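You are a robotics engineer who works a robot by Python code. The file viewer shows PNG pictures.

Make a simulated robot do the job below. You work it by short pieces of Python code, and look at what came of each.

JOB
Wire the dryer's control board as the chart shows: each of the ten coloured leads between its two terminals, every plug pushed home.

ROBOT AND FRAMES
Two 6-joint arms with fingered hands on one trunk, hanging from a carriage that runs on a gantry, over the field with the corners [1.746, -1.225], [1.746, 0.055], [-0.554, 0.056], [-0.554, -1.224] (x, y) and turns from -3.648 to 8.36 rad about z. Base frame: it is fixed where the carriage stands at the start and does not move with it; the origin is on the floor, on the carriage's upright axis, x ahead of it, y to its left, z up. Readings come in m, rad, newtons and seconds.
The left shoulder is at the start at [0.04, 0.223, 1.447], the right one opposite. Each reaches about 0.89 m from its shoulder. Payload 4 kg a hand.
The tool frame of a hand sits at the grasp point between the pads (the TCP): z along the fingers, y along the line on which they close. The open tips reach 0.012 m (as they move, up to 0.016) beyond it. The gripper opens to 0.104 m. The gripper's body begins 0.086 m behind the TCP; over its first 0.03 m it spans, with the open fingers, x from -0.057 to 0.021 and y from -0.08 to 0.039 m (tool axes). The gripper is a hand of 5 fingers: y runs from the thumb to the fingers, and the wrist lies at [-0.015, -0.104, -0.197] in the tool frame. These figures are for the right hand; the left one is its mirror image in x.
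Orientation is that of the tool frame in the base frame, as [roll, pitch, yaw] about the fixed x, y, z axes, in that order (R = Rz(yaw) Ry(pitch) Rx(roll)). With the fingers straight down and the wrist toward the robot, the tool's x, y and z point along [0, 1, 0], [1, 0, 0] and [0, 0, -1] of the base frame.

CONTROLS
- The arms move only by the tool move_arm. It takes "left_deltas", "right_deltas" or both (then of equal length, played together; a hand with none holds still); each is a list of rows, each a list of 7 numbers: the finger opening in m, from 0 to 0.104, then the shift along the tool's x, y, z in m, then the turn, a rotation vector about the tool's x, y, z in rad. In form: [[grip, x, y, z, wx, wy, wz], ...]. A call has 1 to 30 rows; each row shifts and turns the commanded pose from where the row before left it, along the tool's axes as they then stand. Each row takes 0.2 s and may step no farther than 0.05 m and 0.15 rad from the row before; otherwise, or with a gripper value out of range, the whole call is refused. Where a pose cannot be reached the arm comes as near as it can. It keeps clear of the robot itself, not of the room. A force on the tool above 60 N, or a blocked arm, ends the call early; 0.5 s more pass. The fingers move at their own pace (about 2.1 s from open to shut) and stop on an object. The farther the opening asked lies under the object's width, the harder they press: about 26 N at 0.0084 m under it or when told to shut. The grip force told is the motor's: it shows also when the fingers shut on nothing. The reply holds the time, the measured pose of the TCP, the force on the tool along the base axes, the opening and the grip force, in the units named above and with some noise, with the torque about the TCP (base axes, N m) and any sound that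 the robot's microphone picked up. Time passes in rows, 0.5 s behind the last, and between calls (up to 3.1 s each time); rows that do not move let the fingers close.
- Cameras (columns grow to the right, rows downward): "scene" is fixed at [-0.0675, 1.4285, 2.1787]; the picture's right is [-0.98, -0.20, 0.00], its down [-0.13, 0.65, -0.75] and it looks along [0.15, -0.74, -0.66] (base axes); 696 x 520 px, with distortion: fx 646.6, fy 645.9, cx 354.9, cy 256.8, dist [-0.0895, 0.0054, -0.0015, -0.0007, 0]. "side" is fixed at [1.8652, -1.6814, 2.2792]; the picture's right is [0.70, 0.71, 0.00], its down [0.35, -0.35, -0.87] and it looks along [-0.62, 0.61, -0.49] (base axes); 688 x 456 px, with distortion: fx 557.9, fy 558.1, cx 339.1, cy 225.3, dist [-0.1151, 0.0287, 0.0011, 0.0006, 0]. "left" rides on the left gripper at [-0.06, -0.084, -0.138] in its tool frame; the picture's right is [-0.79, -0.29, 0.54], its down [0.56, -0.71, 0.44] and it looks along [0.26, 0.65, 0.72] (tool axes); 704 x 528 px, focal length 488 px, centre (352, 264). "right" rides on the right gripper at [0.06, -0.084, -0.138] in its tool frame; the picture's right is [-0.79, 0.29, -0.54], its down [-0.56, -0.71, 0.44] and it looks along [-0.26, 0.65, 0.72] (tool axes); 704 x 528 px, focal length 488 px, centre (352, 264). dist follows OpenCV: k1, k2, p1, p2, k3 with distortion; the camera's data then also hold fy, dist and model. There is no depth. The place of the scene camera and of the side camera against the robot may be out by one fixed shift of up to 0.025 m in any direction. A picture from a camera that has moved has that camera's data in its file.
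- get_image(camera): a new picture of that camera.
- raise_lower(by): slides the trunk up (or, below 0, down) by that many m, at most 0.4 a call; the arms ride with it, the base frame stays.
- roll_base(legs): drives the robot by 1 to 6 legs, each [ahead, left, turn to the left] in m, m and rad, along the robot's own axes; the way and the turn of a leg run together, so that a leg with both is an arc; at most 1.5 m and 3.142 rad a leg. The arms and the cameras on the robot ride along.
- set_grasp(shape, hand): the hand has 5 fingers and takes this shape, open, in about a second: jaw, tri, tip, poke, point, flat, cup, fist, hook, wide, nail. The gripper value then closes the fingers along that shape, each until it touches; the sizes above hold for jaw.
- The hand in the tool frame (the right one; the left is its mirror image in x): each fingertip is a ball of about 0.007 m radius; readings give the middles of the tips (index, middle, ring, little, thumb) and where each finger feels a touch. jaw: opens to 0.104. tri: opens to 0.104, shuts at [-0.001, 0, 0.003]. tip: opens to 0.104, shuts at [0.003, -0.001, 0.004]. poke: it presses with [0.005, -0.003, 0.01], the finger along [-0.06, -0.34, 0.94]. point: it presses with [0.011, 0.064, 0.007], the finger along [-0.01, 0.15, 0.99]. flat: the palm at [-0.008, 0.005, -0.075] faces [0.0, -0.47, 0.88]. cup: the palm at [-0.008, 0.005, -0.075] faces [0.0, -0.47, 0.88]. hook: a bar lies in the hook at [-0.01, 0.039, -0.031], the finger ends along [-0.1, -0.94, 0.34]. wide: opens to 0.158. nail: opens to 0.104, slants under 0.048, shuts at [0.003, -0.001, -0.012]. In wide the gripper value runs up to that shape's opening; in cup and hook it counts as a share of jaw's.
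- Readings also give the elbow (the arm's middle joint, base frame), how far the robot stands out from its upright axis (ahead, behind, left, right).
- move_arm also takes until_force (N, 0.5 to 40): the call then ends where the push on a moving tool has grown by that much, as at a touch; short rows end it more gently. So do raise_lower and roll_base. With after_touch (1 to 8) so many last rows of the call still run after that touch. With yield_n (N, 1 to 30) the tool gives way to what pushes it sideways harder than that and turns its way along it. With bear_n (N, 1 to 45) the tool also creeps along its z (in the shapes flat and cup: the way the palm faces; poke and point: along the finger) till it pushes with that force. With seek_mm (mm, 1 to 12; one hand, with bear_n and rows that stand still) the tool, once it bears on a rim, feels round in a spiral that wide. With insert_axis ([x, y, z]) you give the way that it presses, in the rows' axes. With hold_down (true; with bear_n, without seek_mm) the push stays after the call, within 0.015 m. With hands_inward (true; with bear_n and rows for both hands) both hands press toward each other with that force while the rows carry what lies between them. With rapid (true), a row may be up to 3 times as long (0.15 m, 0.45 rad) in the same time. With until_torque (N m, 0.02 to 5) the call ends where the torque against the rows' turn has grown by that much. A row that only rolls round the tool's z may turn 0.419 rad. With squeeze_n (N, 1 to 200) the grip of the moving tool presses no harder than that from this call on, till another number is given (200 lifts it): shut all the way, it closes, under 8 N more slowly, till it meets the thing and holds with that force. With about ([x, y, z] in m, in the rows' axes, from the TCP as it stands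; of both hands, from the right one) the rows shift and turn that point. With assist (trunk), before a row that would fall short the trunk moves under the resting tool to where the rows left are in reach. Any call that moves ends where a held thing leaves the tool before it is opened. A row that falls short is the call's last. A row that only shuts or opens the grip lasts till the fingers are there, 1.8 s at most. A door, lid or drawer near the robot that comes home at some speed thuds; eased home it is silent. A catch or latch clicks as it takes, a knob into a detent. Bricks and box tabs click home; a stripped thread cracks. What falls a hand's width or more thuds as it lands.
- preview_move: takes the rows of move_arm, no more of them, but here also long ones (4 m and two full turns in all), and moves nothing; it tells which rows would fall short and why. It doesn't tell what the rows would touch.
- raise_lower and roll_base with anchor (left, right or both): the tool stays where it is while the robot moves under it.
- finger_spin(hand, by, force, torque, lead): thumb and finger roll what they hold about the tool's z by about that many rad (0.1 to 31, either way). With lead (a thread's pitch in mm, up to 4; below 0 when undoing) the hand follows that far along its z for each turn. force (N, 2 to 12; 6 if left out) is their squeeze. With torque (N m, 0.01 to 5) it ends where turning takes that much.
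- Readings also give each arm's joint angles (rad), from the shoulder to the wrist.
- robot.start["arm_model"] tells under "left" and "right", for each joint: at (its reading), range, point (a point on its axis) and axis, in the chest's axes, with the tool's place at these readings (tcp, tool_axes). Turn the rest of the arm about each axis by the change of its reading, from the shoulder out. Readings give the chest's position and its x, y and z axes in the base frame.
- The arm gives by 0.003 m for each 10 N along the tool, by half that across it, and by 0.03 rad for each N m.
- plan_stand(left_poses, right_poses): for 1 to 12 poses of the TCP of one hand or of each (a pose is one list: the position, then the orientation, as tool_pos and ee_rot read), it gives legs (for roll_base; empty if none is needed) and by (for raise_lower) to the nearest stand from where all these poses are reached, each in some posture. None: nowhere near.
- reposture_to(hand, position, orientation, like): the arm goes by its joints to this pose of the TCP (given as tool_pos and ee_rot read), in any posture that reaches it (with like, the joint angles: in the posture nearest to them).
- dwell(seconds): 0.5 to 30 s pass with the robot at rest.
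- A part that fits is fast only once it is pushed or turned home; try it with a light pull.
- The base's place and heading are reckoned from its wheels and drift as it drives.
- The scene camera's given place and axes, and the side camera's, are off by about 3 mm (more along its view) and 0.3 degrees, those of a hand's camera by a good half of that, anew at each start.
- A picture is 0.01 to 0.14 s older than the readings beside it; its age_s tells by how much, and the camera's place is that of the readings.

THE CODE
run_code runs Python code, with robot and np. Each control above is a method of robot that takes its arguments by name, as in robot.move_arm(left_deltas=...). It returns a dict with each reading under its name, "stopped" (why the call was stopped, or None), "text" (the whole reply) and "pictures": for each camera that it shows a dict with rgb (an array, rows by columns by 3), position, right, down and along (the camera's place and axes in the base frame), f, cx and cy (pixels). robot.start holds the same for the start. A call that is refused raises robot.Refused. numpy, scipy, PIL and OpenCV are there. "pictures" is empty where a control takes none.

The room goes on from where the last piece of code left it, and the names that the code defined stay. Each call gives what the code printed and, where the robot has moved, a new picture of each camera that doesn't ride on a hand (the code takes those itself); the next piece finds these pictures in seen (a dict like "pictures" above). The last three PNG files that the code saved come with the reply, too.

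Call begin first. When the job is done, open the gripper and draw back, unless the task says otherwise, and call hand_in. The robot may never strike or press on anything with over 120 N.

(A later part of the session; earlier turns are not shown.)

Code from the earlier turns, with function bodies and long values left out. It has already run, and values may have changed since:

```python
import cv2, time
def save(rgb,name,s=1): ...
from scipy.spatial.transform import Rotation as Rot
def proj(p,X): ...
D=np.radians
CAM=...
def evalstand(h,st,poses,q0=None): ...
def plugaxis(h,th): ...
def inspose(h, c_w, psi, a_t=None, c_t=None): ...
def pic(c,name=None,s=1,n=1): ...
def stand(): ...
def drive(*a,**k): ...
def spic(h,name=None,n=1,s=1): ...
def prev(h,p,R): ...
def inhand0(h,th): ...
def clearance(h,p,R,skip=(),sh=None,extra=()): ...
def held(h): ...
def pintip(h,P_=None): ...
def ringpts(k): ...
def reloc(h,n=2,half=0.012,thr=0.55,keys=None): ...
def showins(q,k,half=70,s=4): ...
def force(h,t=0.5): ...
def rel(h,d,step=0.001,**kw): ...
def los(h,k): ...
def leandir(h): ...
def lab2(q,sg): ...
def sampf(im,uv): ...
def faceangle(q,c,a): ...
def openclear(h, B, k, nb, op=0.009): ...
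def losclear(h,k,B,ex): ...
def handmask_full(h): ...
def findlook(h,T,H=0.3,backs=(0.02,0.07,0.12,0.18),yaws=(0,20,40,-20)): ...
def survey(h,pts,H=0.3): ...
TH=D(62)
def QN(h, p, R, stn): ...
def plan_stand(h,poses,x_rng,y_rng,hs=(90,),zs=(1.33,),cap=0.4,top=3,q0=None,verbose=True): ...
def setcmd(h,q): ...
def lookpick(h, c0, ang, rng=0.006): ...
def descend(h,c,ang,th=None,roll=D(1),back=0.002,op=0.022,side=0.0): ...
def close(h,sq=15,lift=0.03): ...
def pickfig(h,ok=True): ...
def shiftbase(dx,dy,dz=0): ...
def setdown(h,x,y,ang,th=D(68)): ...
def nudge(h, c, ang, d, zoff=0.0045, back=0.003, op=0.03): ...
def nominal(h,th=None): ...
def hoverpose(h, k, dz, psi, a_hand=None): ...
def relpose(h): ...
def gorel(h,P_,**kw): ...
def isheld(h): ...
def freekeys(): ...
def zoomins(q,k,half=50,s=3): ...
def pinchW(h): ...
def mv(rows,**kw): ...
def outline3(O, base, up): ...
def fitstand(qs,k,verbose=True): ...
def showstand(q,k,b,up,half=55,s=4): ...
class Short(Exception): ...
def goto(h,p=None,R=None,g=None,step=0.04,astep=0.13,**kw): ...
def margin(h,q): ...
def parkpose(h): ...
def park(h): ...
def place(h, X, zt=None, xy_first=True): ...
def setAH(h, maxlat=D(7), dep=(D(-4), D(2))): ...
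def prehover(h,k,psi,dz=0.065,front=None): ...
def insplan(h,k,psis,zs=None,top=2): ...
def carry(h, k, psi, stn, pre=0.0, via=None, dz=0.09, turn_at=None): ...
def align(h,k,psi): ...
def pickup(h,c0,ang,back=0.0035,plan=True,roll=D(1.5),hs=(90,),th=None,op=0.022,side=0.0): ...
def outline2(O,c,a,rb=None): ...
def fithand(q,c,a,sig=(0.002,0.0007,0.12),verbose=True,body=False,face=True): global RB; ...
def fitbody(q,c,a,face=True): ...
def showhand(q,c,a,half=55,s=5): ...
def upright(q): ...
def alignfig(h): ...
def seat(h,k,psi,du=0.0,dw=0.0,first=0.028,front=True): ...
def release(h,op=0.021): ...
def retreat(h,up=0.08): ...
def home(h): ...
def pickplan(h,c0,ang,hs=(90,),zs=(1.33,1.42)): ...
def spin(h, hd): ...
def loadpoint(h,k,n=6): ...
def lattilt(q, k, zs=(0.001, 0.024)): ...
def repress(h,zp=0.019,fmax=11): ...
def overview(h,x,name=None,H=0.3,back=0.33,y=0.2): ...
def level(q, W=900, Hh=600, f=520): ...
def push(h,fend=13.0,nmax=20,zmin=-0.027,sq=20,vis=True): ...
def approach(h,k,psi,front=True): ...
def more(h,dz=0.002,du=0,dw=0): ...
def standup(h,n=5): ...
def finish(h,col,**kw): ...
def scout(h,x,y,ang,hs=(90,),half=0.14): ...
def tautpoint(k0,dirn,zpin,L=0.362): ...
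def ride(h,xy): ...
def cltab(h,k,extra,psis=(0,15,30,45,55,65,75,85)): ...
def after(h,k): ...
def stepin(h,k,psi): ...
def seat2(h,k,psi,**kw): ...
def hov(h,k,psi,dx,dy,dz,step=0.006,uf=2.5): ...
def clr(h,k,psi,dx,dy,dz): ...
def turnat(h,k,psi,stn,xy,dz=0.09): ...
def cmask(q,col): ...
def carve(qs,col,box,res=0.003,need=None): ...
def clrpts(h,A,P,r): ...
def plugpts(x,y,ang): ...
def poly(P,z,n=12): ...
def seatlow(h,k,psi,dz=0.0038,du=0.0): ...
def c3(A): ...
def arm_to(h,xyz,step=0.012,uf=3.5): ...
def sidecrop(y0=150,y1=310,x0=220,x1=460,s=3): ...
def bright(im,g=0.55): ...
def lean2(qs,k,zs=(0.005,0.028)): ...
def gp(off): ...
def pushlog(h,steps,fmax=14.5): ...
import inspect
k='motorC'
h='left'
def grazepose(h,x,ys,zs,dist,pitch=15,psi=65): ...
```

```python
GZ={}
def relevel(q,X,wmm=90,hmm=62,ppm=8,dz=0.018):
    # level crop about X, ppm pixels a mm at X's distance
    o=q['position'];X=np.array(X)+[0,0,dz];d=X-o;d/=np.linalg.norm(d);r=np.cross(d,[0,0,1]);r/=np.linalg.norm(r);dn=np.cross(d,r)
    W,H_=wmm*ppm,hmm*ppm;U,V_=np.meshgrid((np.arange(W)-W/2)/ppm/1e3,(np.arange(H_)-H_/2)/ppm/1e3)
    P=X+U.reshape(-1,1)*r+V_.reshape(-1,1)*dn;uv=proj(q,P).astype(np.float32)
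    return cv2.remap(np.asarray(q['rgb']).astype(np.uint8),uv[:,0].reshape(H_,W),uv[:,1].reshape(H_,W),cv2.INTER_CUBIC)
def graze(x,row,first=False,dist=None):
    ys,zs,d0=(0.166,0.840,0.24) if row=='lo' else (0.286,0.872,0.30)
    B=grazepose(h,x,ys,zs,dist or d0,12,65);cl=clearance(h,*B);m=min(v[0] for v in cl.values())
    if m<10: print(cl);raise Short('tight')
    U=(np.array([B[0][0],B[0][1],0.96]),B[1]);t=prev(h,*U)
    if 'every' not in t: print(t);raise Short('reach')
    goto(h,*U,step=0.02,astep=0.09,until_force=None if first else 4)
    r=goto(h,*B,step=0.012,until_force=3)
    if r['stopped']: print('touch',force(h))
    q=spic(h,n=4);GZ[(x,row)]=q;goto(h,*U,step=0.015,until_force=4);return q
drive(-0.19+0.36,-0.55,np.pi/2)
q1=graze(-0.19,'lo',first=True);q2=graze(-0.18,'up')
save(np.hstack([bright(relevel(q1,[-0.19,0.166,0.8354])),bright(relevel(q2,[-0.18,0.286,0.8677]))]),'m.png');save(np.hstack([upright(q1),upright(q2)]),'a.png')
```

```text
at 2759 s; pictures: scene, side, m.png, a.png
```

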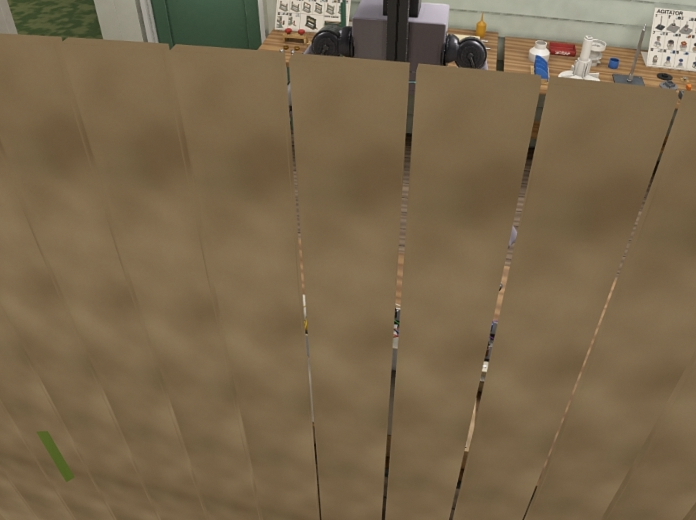

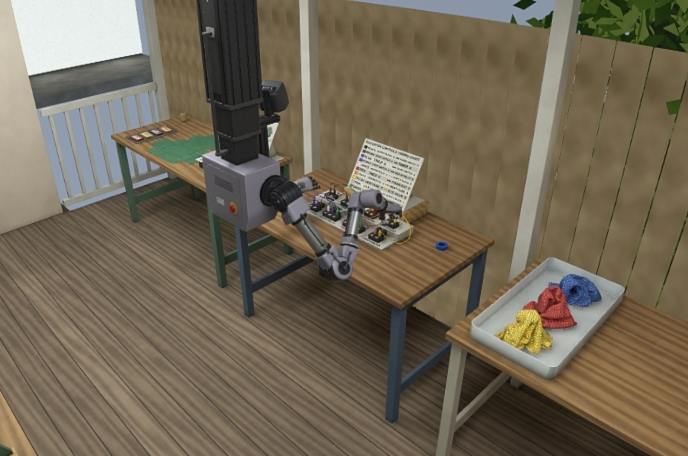

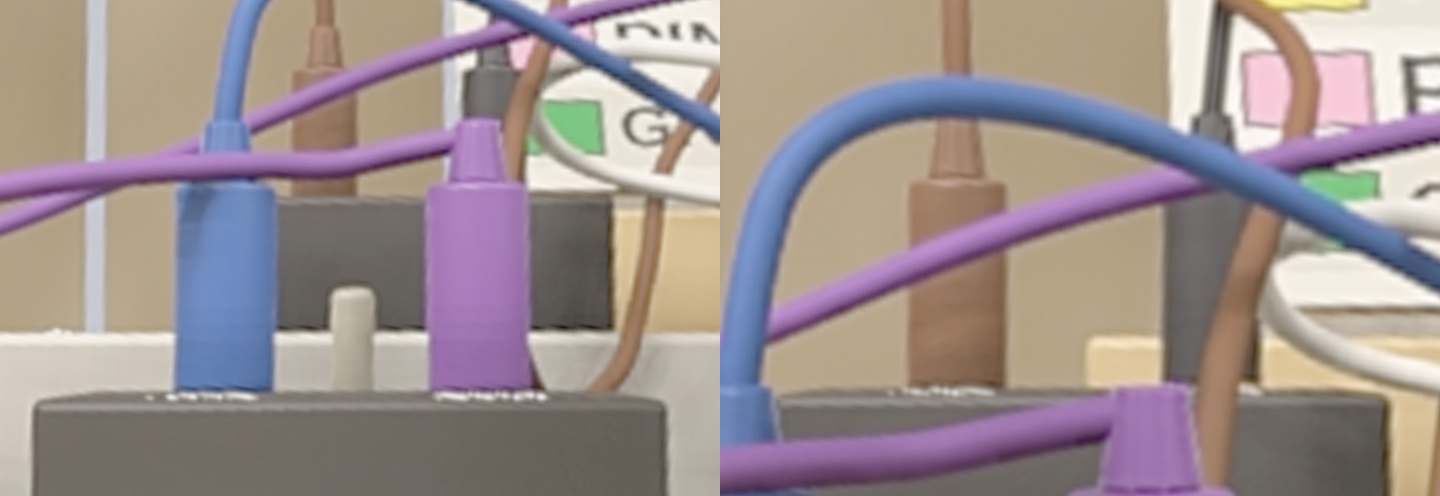

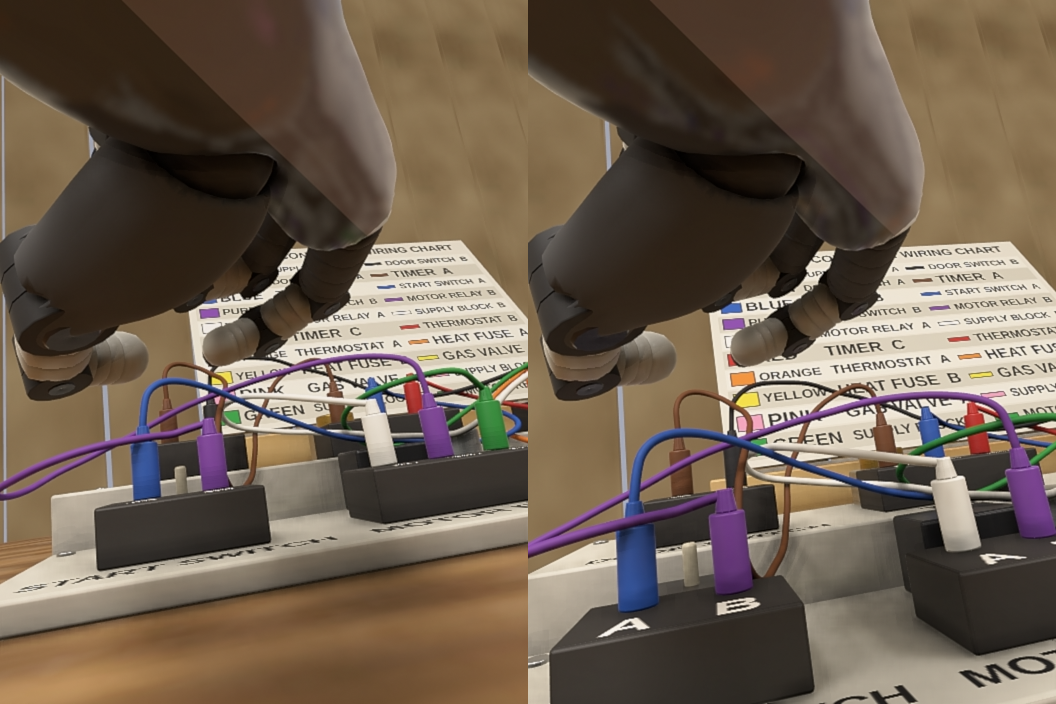

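```python
q0=graze(-0.145,'up')
drive(-0.055+0.36,-0.55,np.pi/2)
q1=graze(-0.055,'lo');q2=graze(-0.035,'up')
save(np.vstack([np.hstack([bright(relevel(q1,[-0.055,0.166,0.8354],100)),bright(relevel(q2,[-0.035,0.286,0.8677],100))]),np.hstack([bright(relevel(q0,[-0.18,0.286,0.8677],100)),bright(relevel(q0,[-0.035,0.286,0.8677],100))])]),'m.png')
```

```text
at 2788 s; pictures: scene, side, m.png
```

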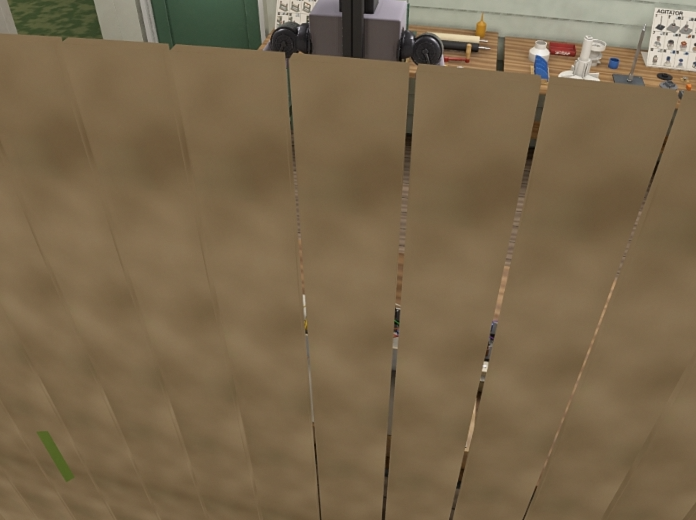

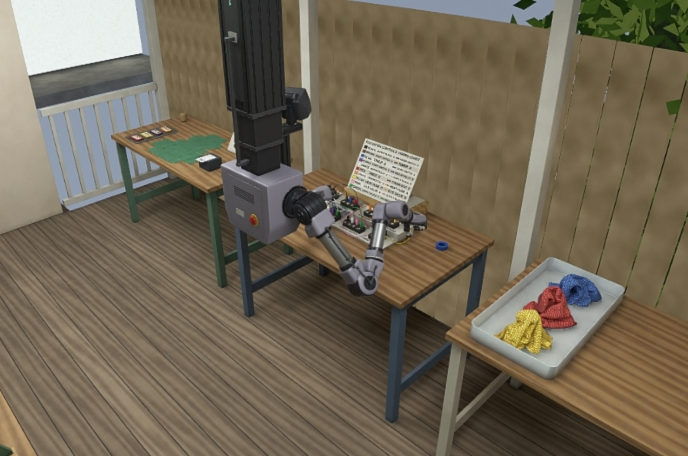

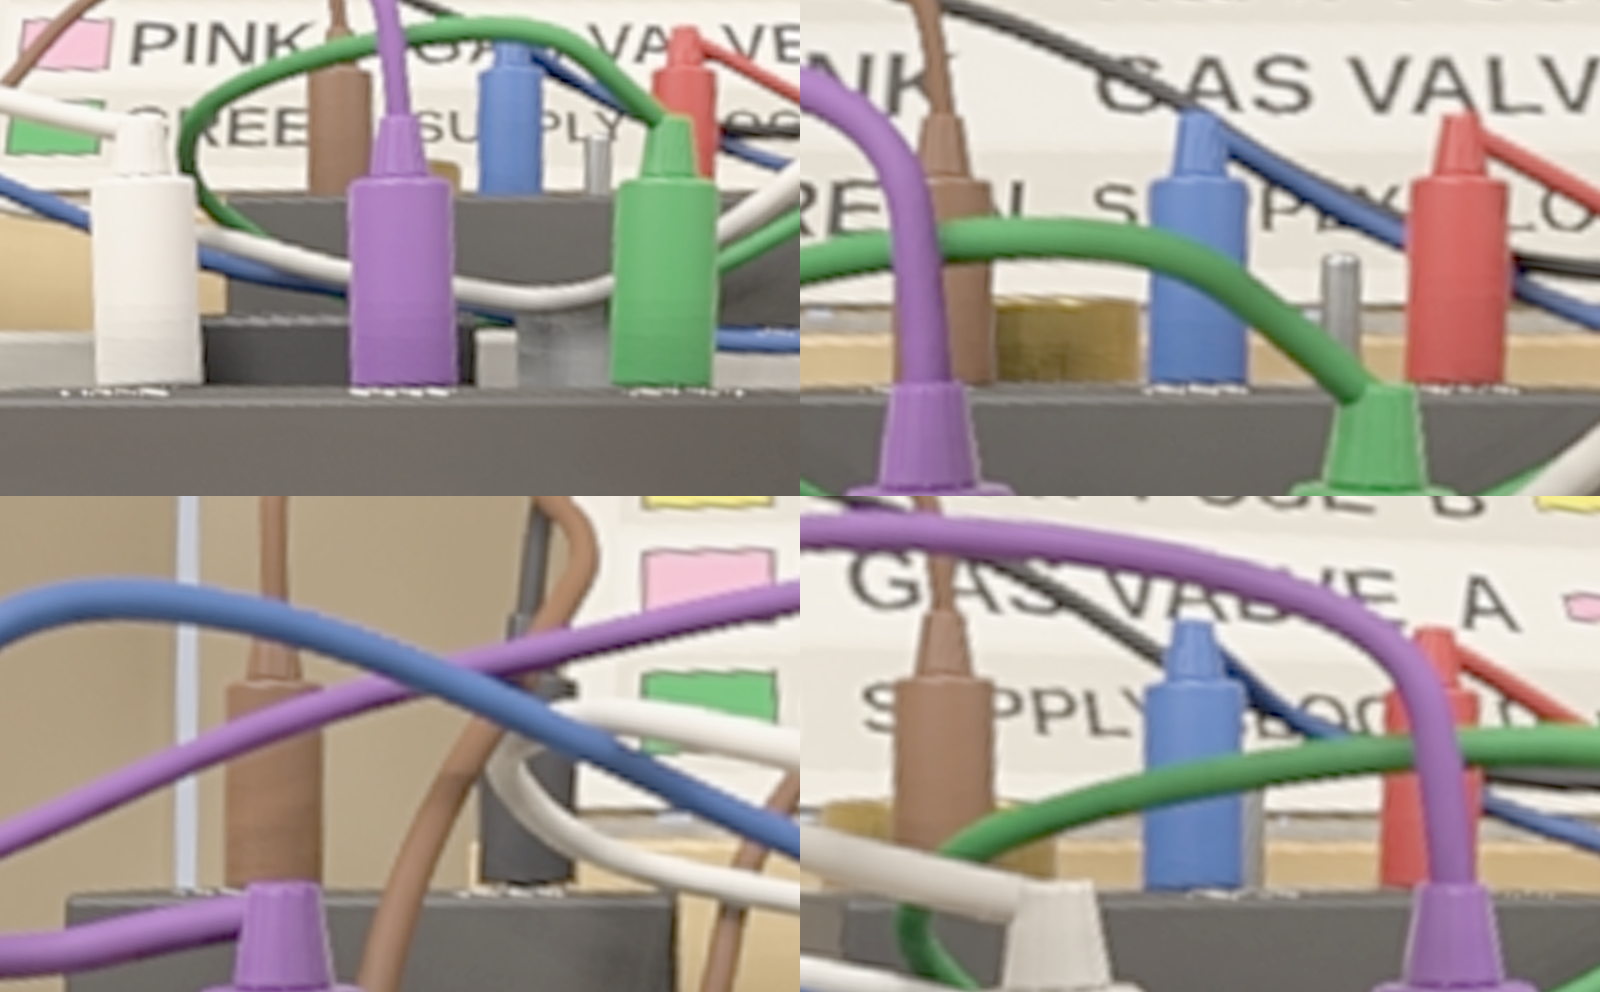

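```python
drive(0.125+0.36,-0.55,np.pi/2)
q1=graze(0.12,'lo',dist=0.26);q2=graze(0.135,'up',dist=0.33)
drive(0.27+0.36,-0.55,np.pi/2)
q3=graze(0.27,'lo');q4=graze(0.27,'up')
save(np.vstack([np.hstack([bright(relevel(q1,[0.11,0.166,0.8354],124)),bright(relevel(q2,[0.125,0.286,0.8677],76))]),np.hstack([bright(relevel(q3,[0.27,0.166,0.8354],100)),bright(relevel(q4,[0.27,0.286,0.8677],100))])]),'m.png')
```

```text
at 2829 s; pictures: scene, side, m.png
```

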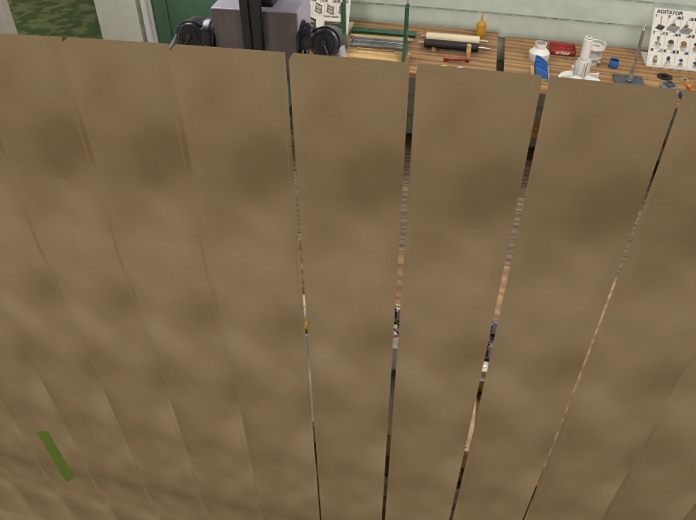

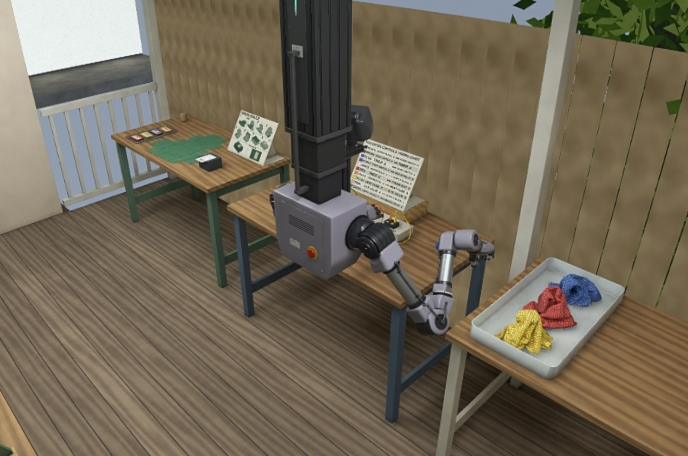

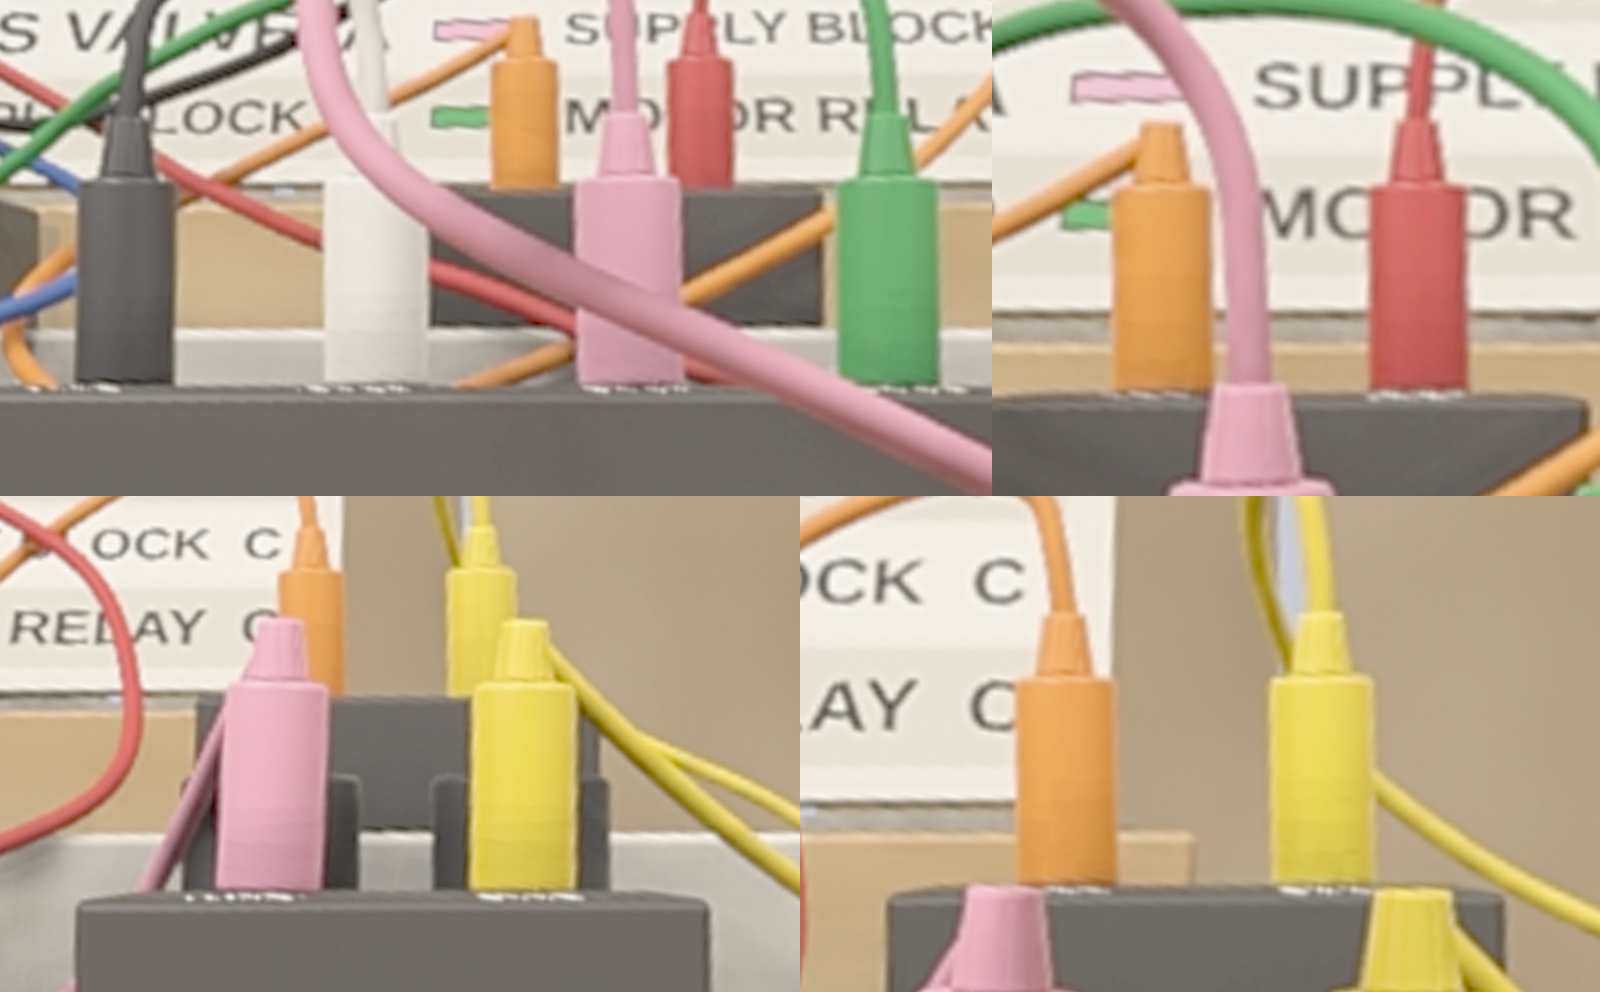

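```python
drive(stand()[0],-0.64,np.pi/2);park(h)
qa=overview(h,0.04,None,H=0.28,back=0.36,y=0.26)
save(cv2.resize(qa['rgb'],None,fx=2,fy=2,interpolation=cv2.INTER_CUBIC),'a.png')
save(level(qa,1500,1100,800),'b.png')
```

```text
at 2841 s; pictures: scene, side, a.png, b.png
```

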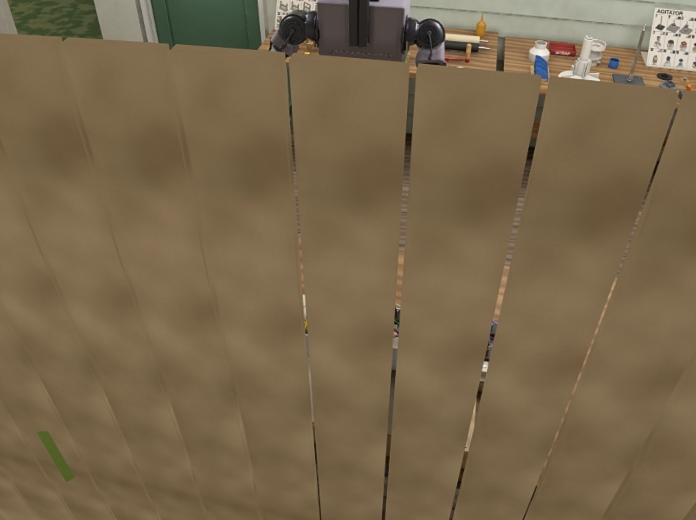

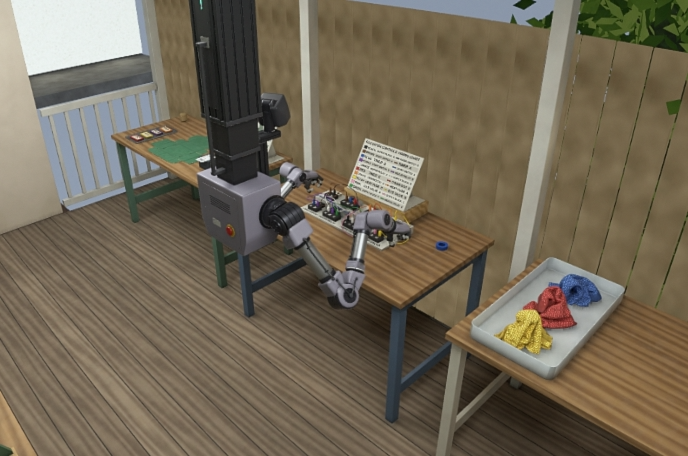

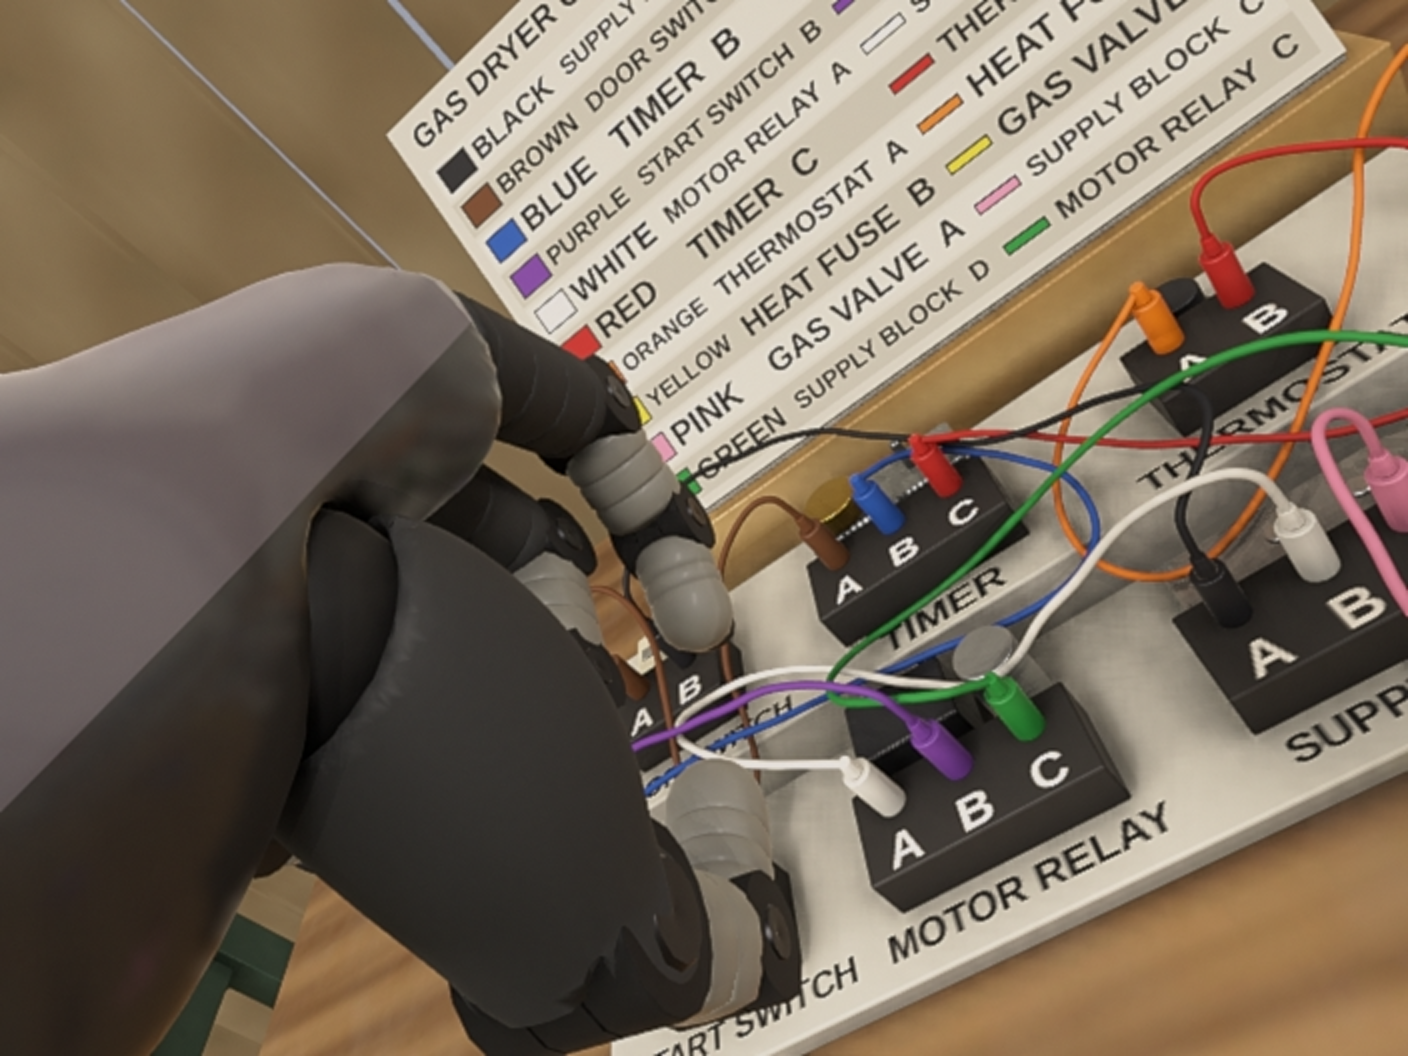

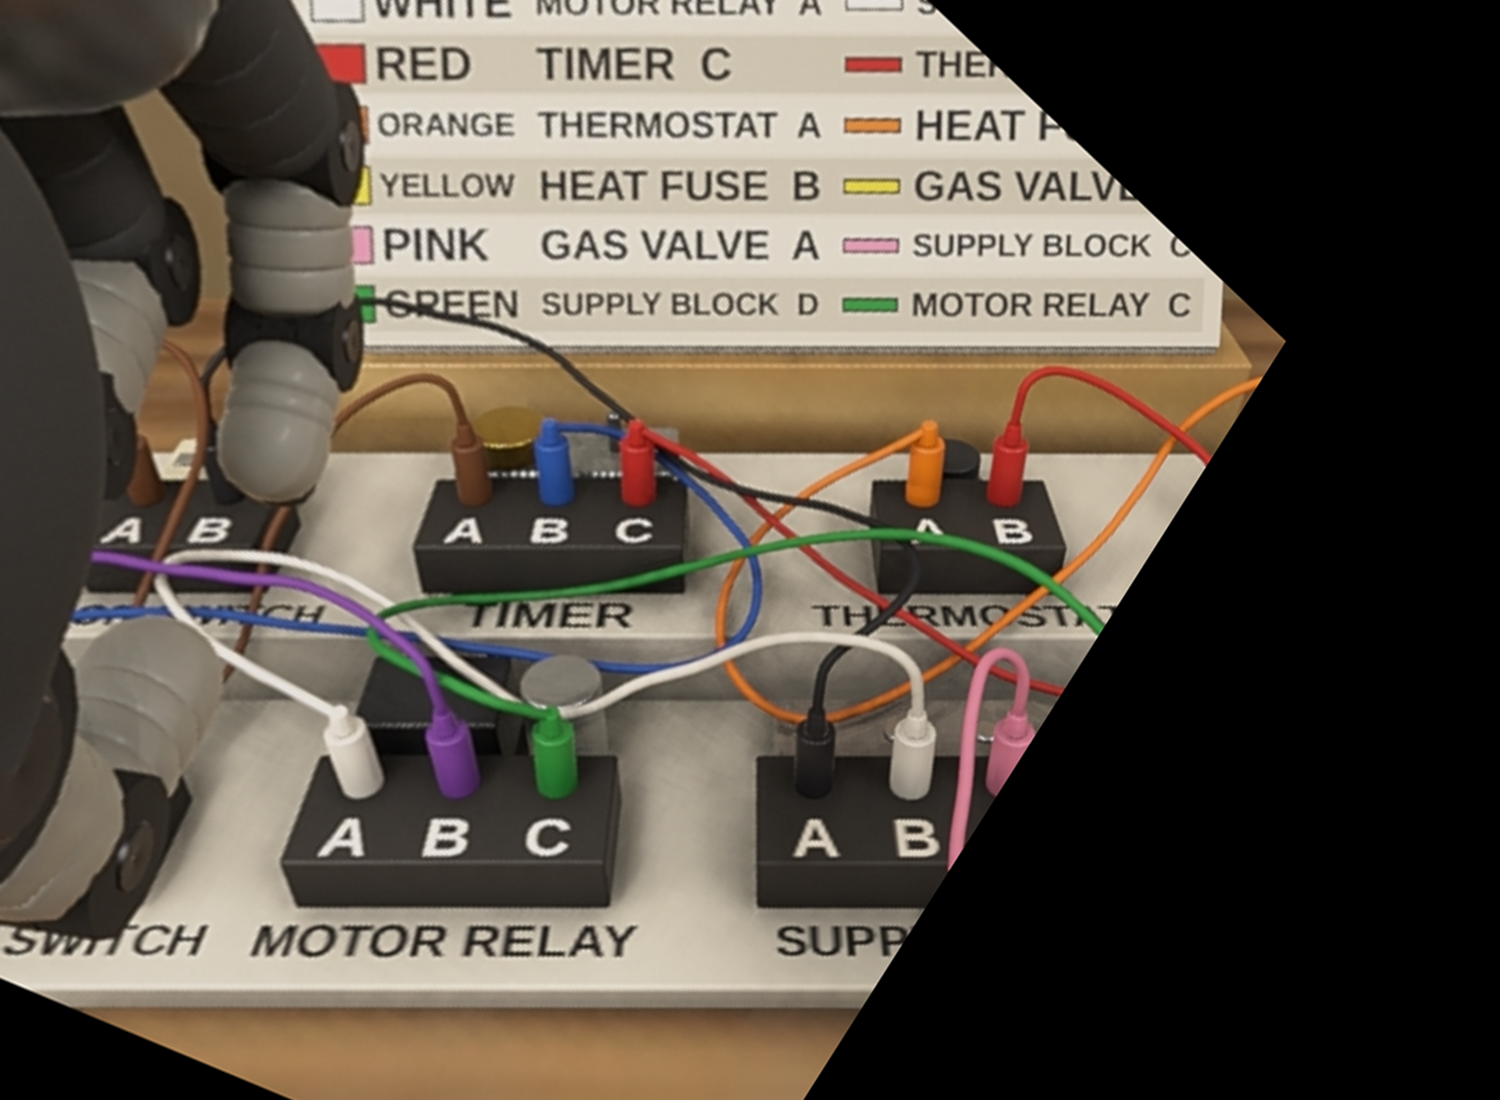

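```python
drive(0.17,-0.86,np.pi/2);q1=spic(h,n=3)
drive(0.42,-0.86,np.pi/2);q2=spic(h,n=3)
def wide(q,X,W=1400,H_=1100,ppm=2.0):
    o=q['position'];X=np.array(X);d=X-o;d/=np.linalg.norm(d);r=np.cross(d,[0,0,1]);r/=np.linalg.norm(r);dn=np.cross(d,r)
    U,V_=np.meshgrid((np.arange(W)-W/2)/ppm/1e3,(np.arange(H_)-H_/2)/ppm/1e3)
    P=X+U.reshape(-1,1)*r+V_.reshape(-1,1)*dn;uv=proj(q,P).astype(np.float32)
    return cv2.remap(np.asarray(q['rgb']).astype(np.uint8),uv[:,0].reshape(H_,W),uv[:,1].reshape(H_,W),cv2.INTER_CUBIC)
save(wide(q1,[0.0,0.3,0.95]),'a.png');save(wide(q2,[0.1,0.3,0.95]),'b.png')
```

```text
at 2846 s; pictures: scene, side, a.png, b.png
```

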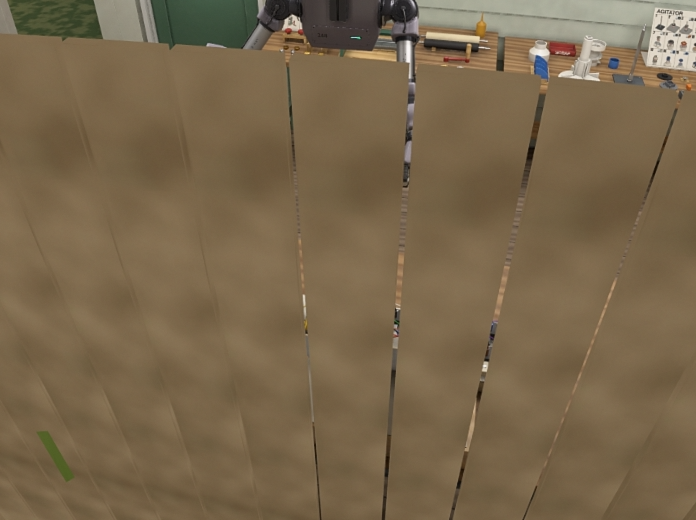

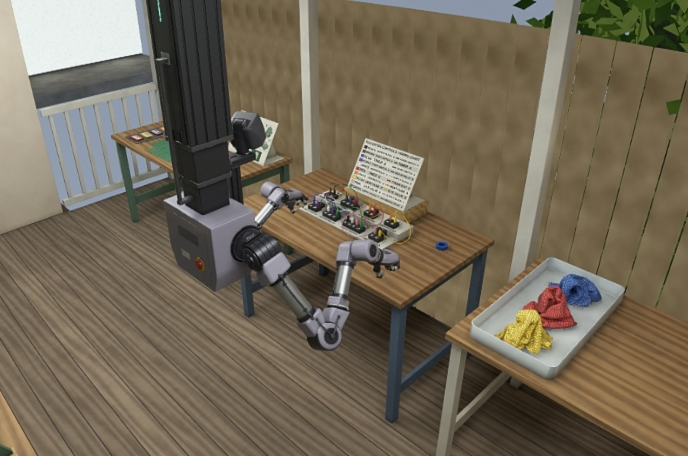

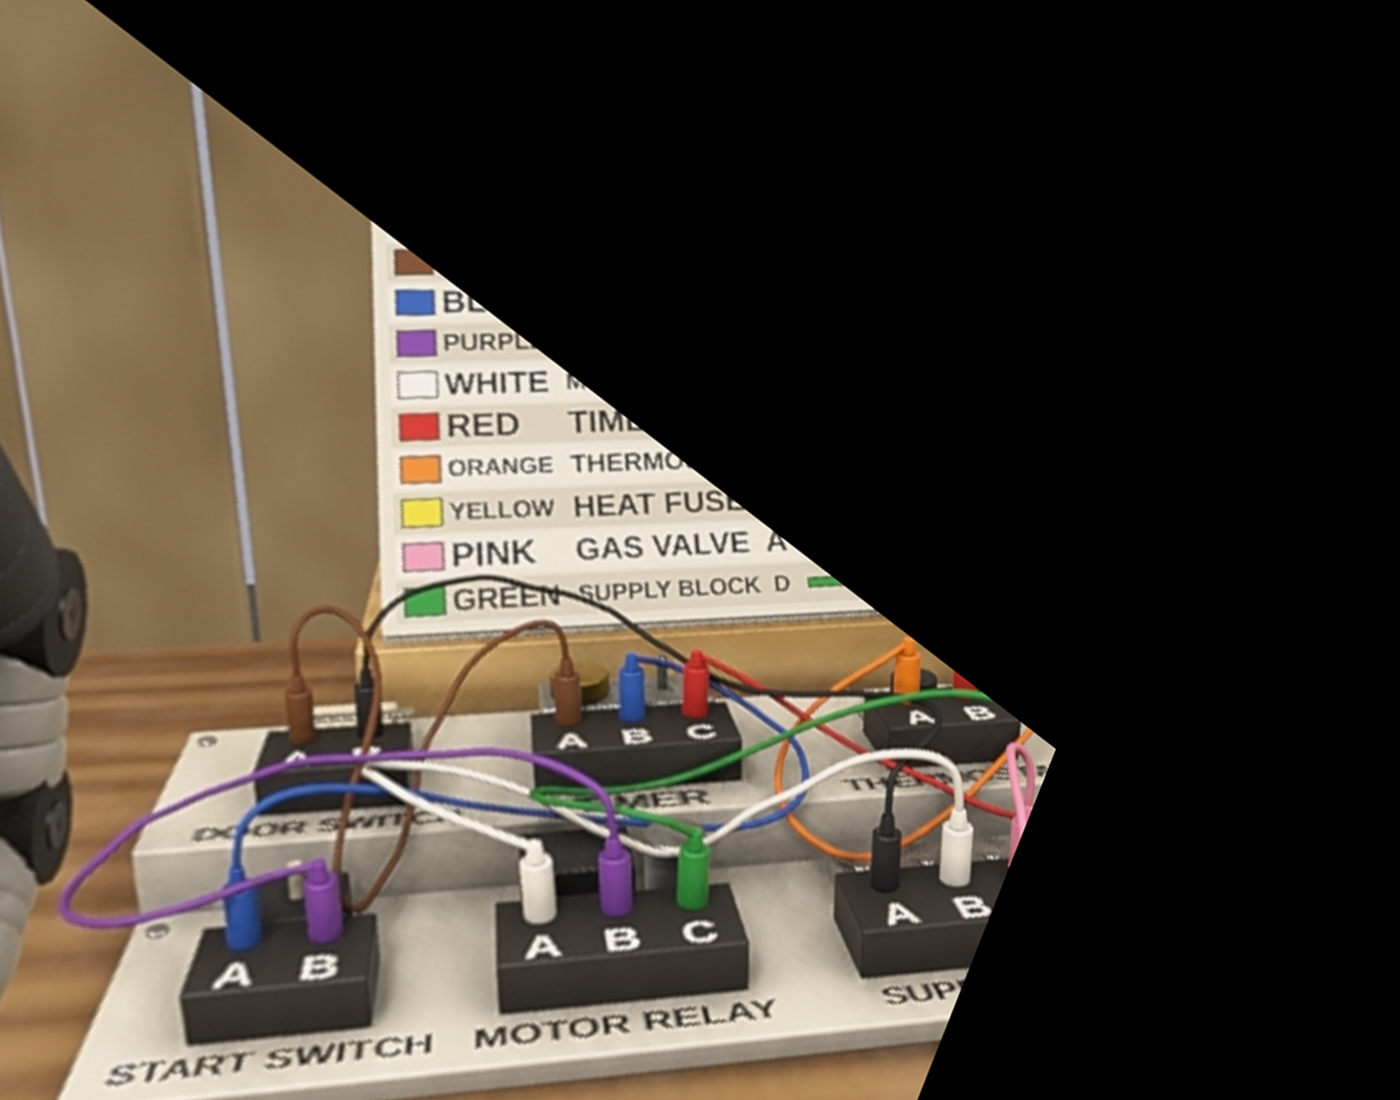

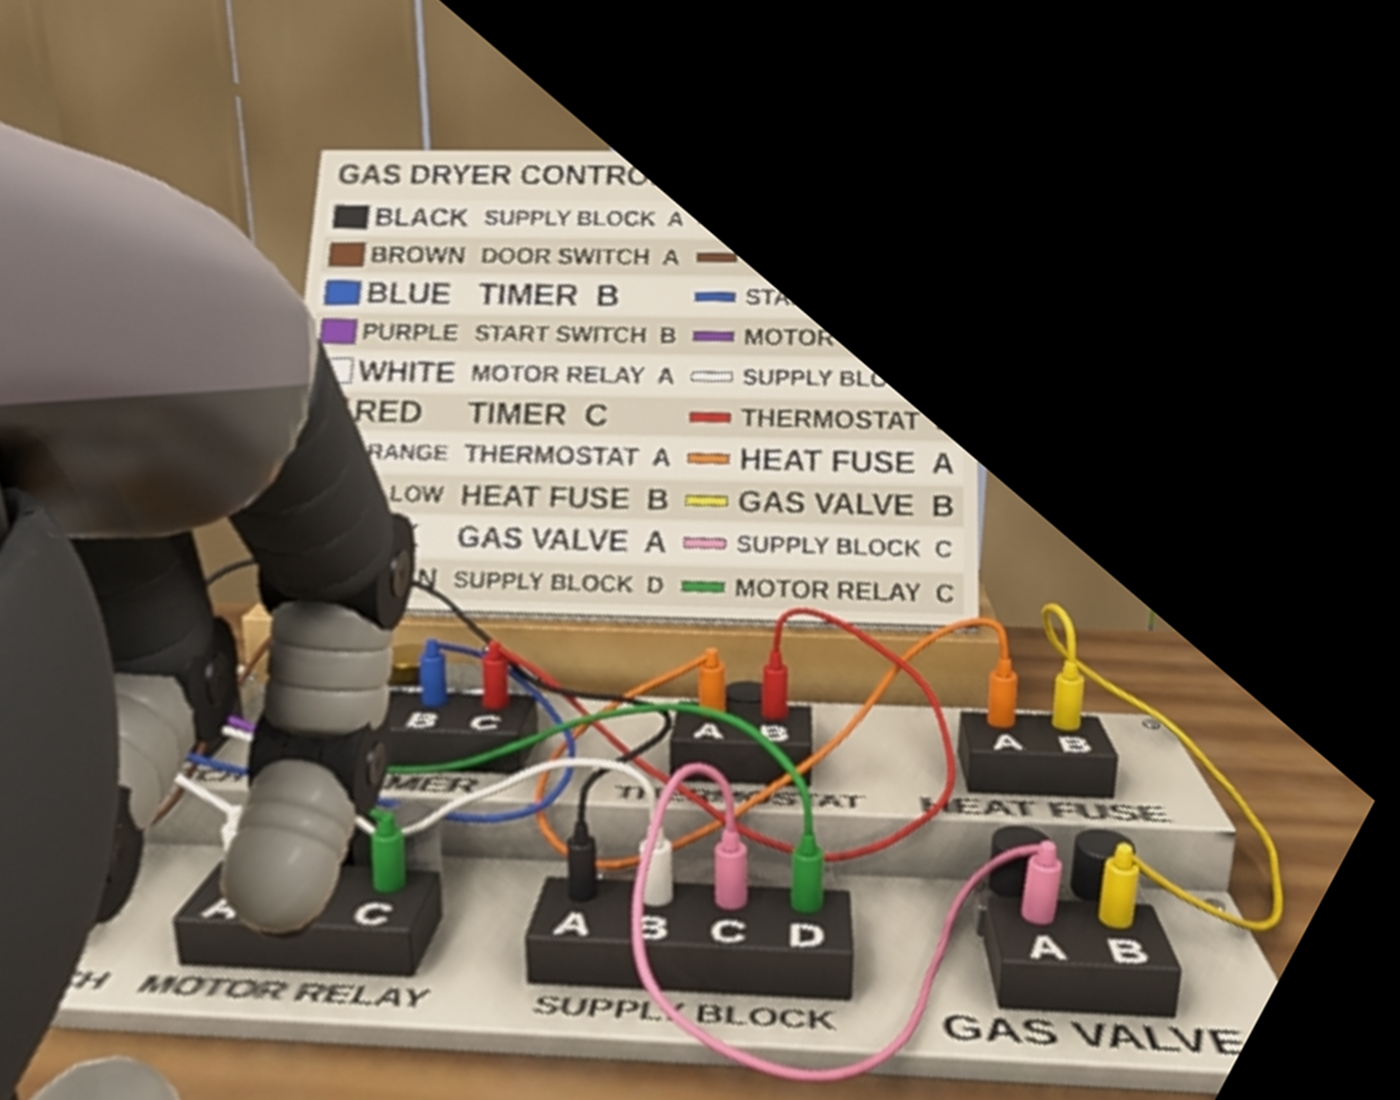

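```python
park('left')
r=robot.move_arm(left_deltas=[[0.1,0,0,0,0,0,0]]*3,right_deltas=[[0.1,0,0,0,0,0,0]]*3);print(r['text'][:900])
r=robot.dwell(seconds=3);save(sidecrop(),'a.png')
```

```text
time_s: 2851.6
left_tool_pos: [0.0464, -0.3695, 1.0936]
left_ee_rot: [2.93, 0.003, -3.124]
left_wrist_force: [-0.2, -0.5, 0.1]
left_mean force: [0.0, -0.04, -0.01]
left_ft_torque: [0.01, -0.04, -0.01]
left_gripper_width: 0.1008
left_grasp_force: 0.0
left_shape: nail
left_fingertips: [[-0.0097, 0.0527, 0.0048], [0.0097, -0.0044, -0.047], [0.0257, -0.007, -0.056], [0.042, -0.0098, -0.0623], [0.0004, -0.0578, 0.0021]]
left_joint angles: [0.166, 0.63, 0.0, 2.286, 0.476, -1.497, 0.398]
left_elbow: [-0.0116, -0.7539, 1.065]
right_tool_pos: [0.7671, -0.3527, 1.0912]
right_ee_rot: [2.932, 0.001, -3.116]
right_wrist_force: [0.4, -0.3, 1.0]
right_mean force: [0.08, -0.13, -0.03]
right_ft_torque: [0.0, 0.0, 0.04]
right_gripper_width: 0.0967
right_grasp_force: 0.1
right_shape: nail
right_fingertips: [[0.0113, 0.0551, 0.0037], [-0.0099, -0.0038, -0.047], [-0.0263, -0.0076, -0.0564], [-0.0417, -0.0101
at 2855 s; pictures: scene, side, a.png
```

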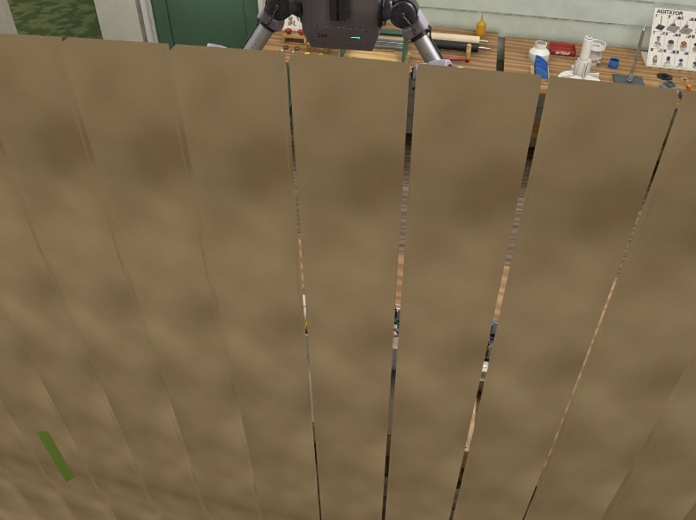

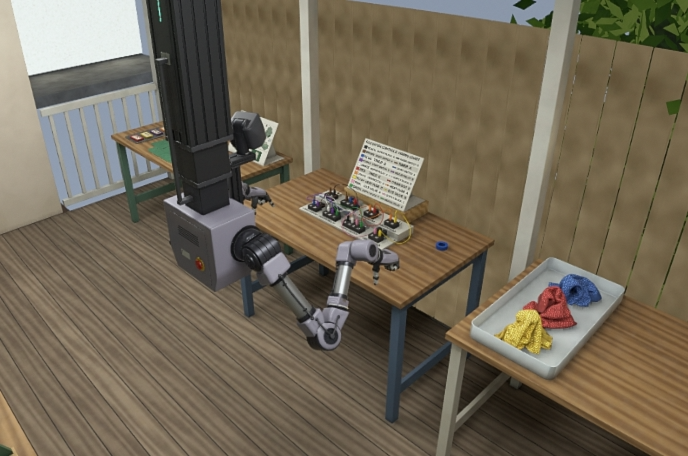

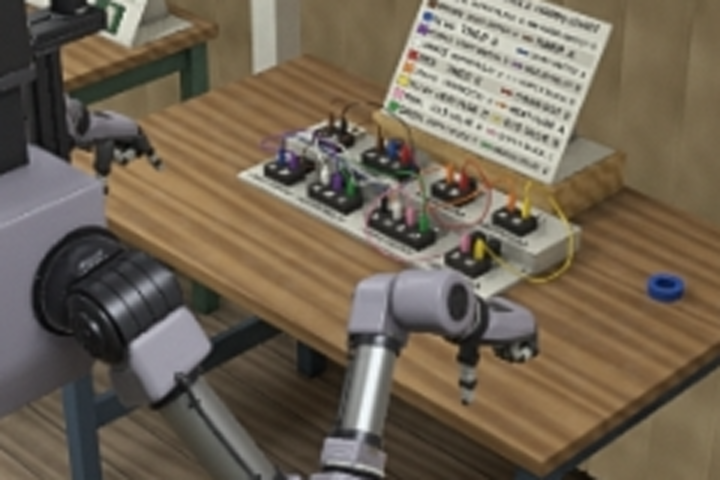

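Request:
hand_in()

```text
Handed in.
```

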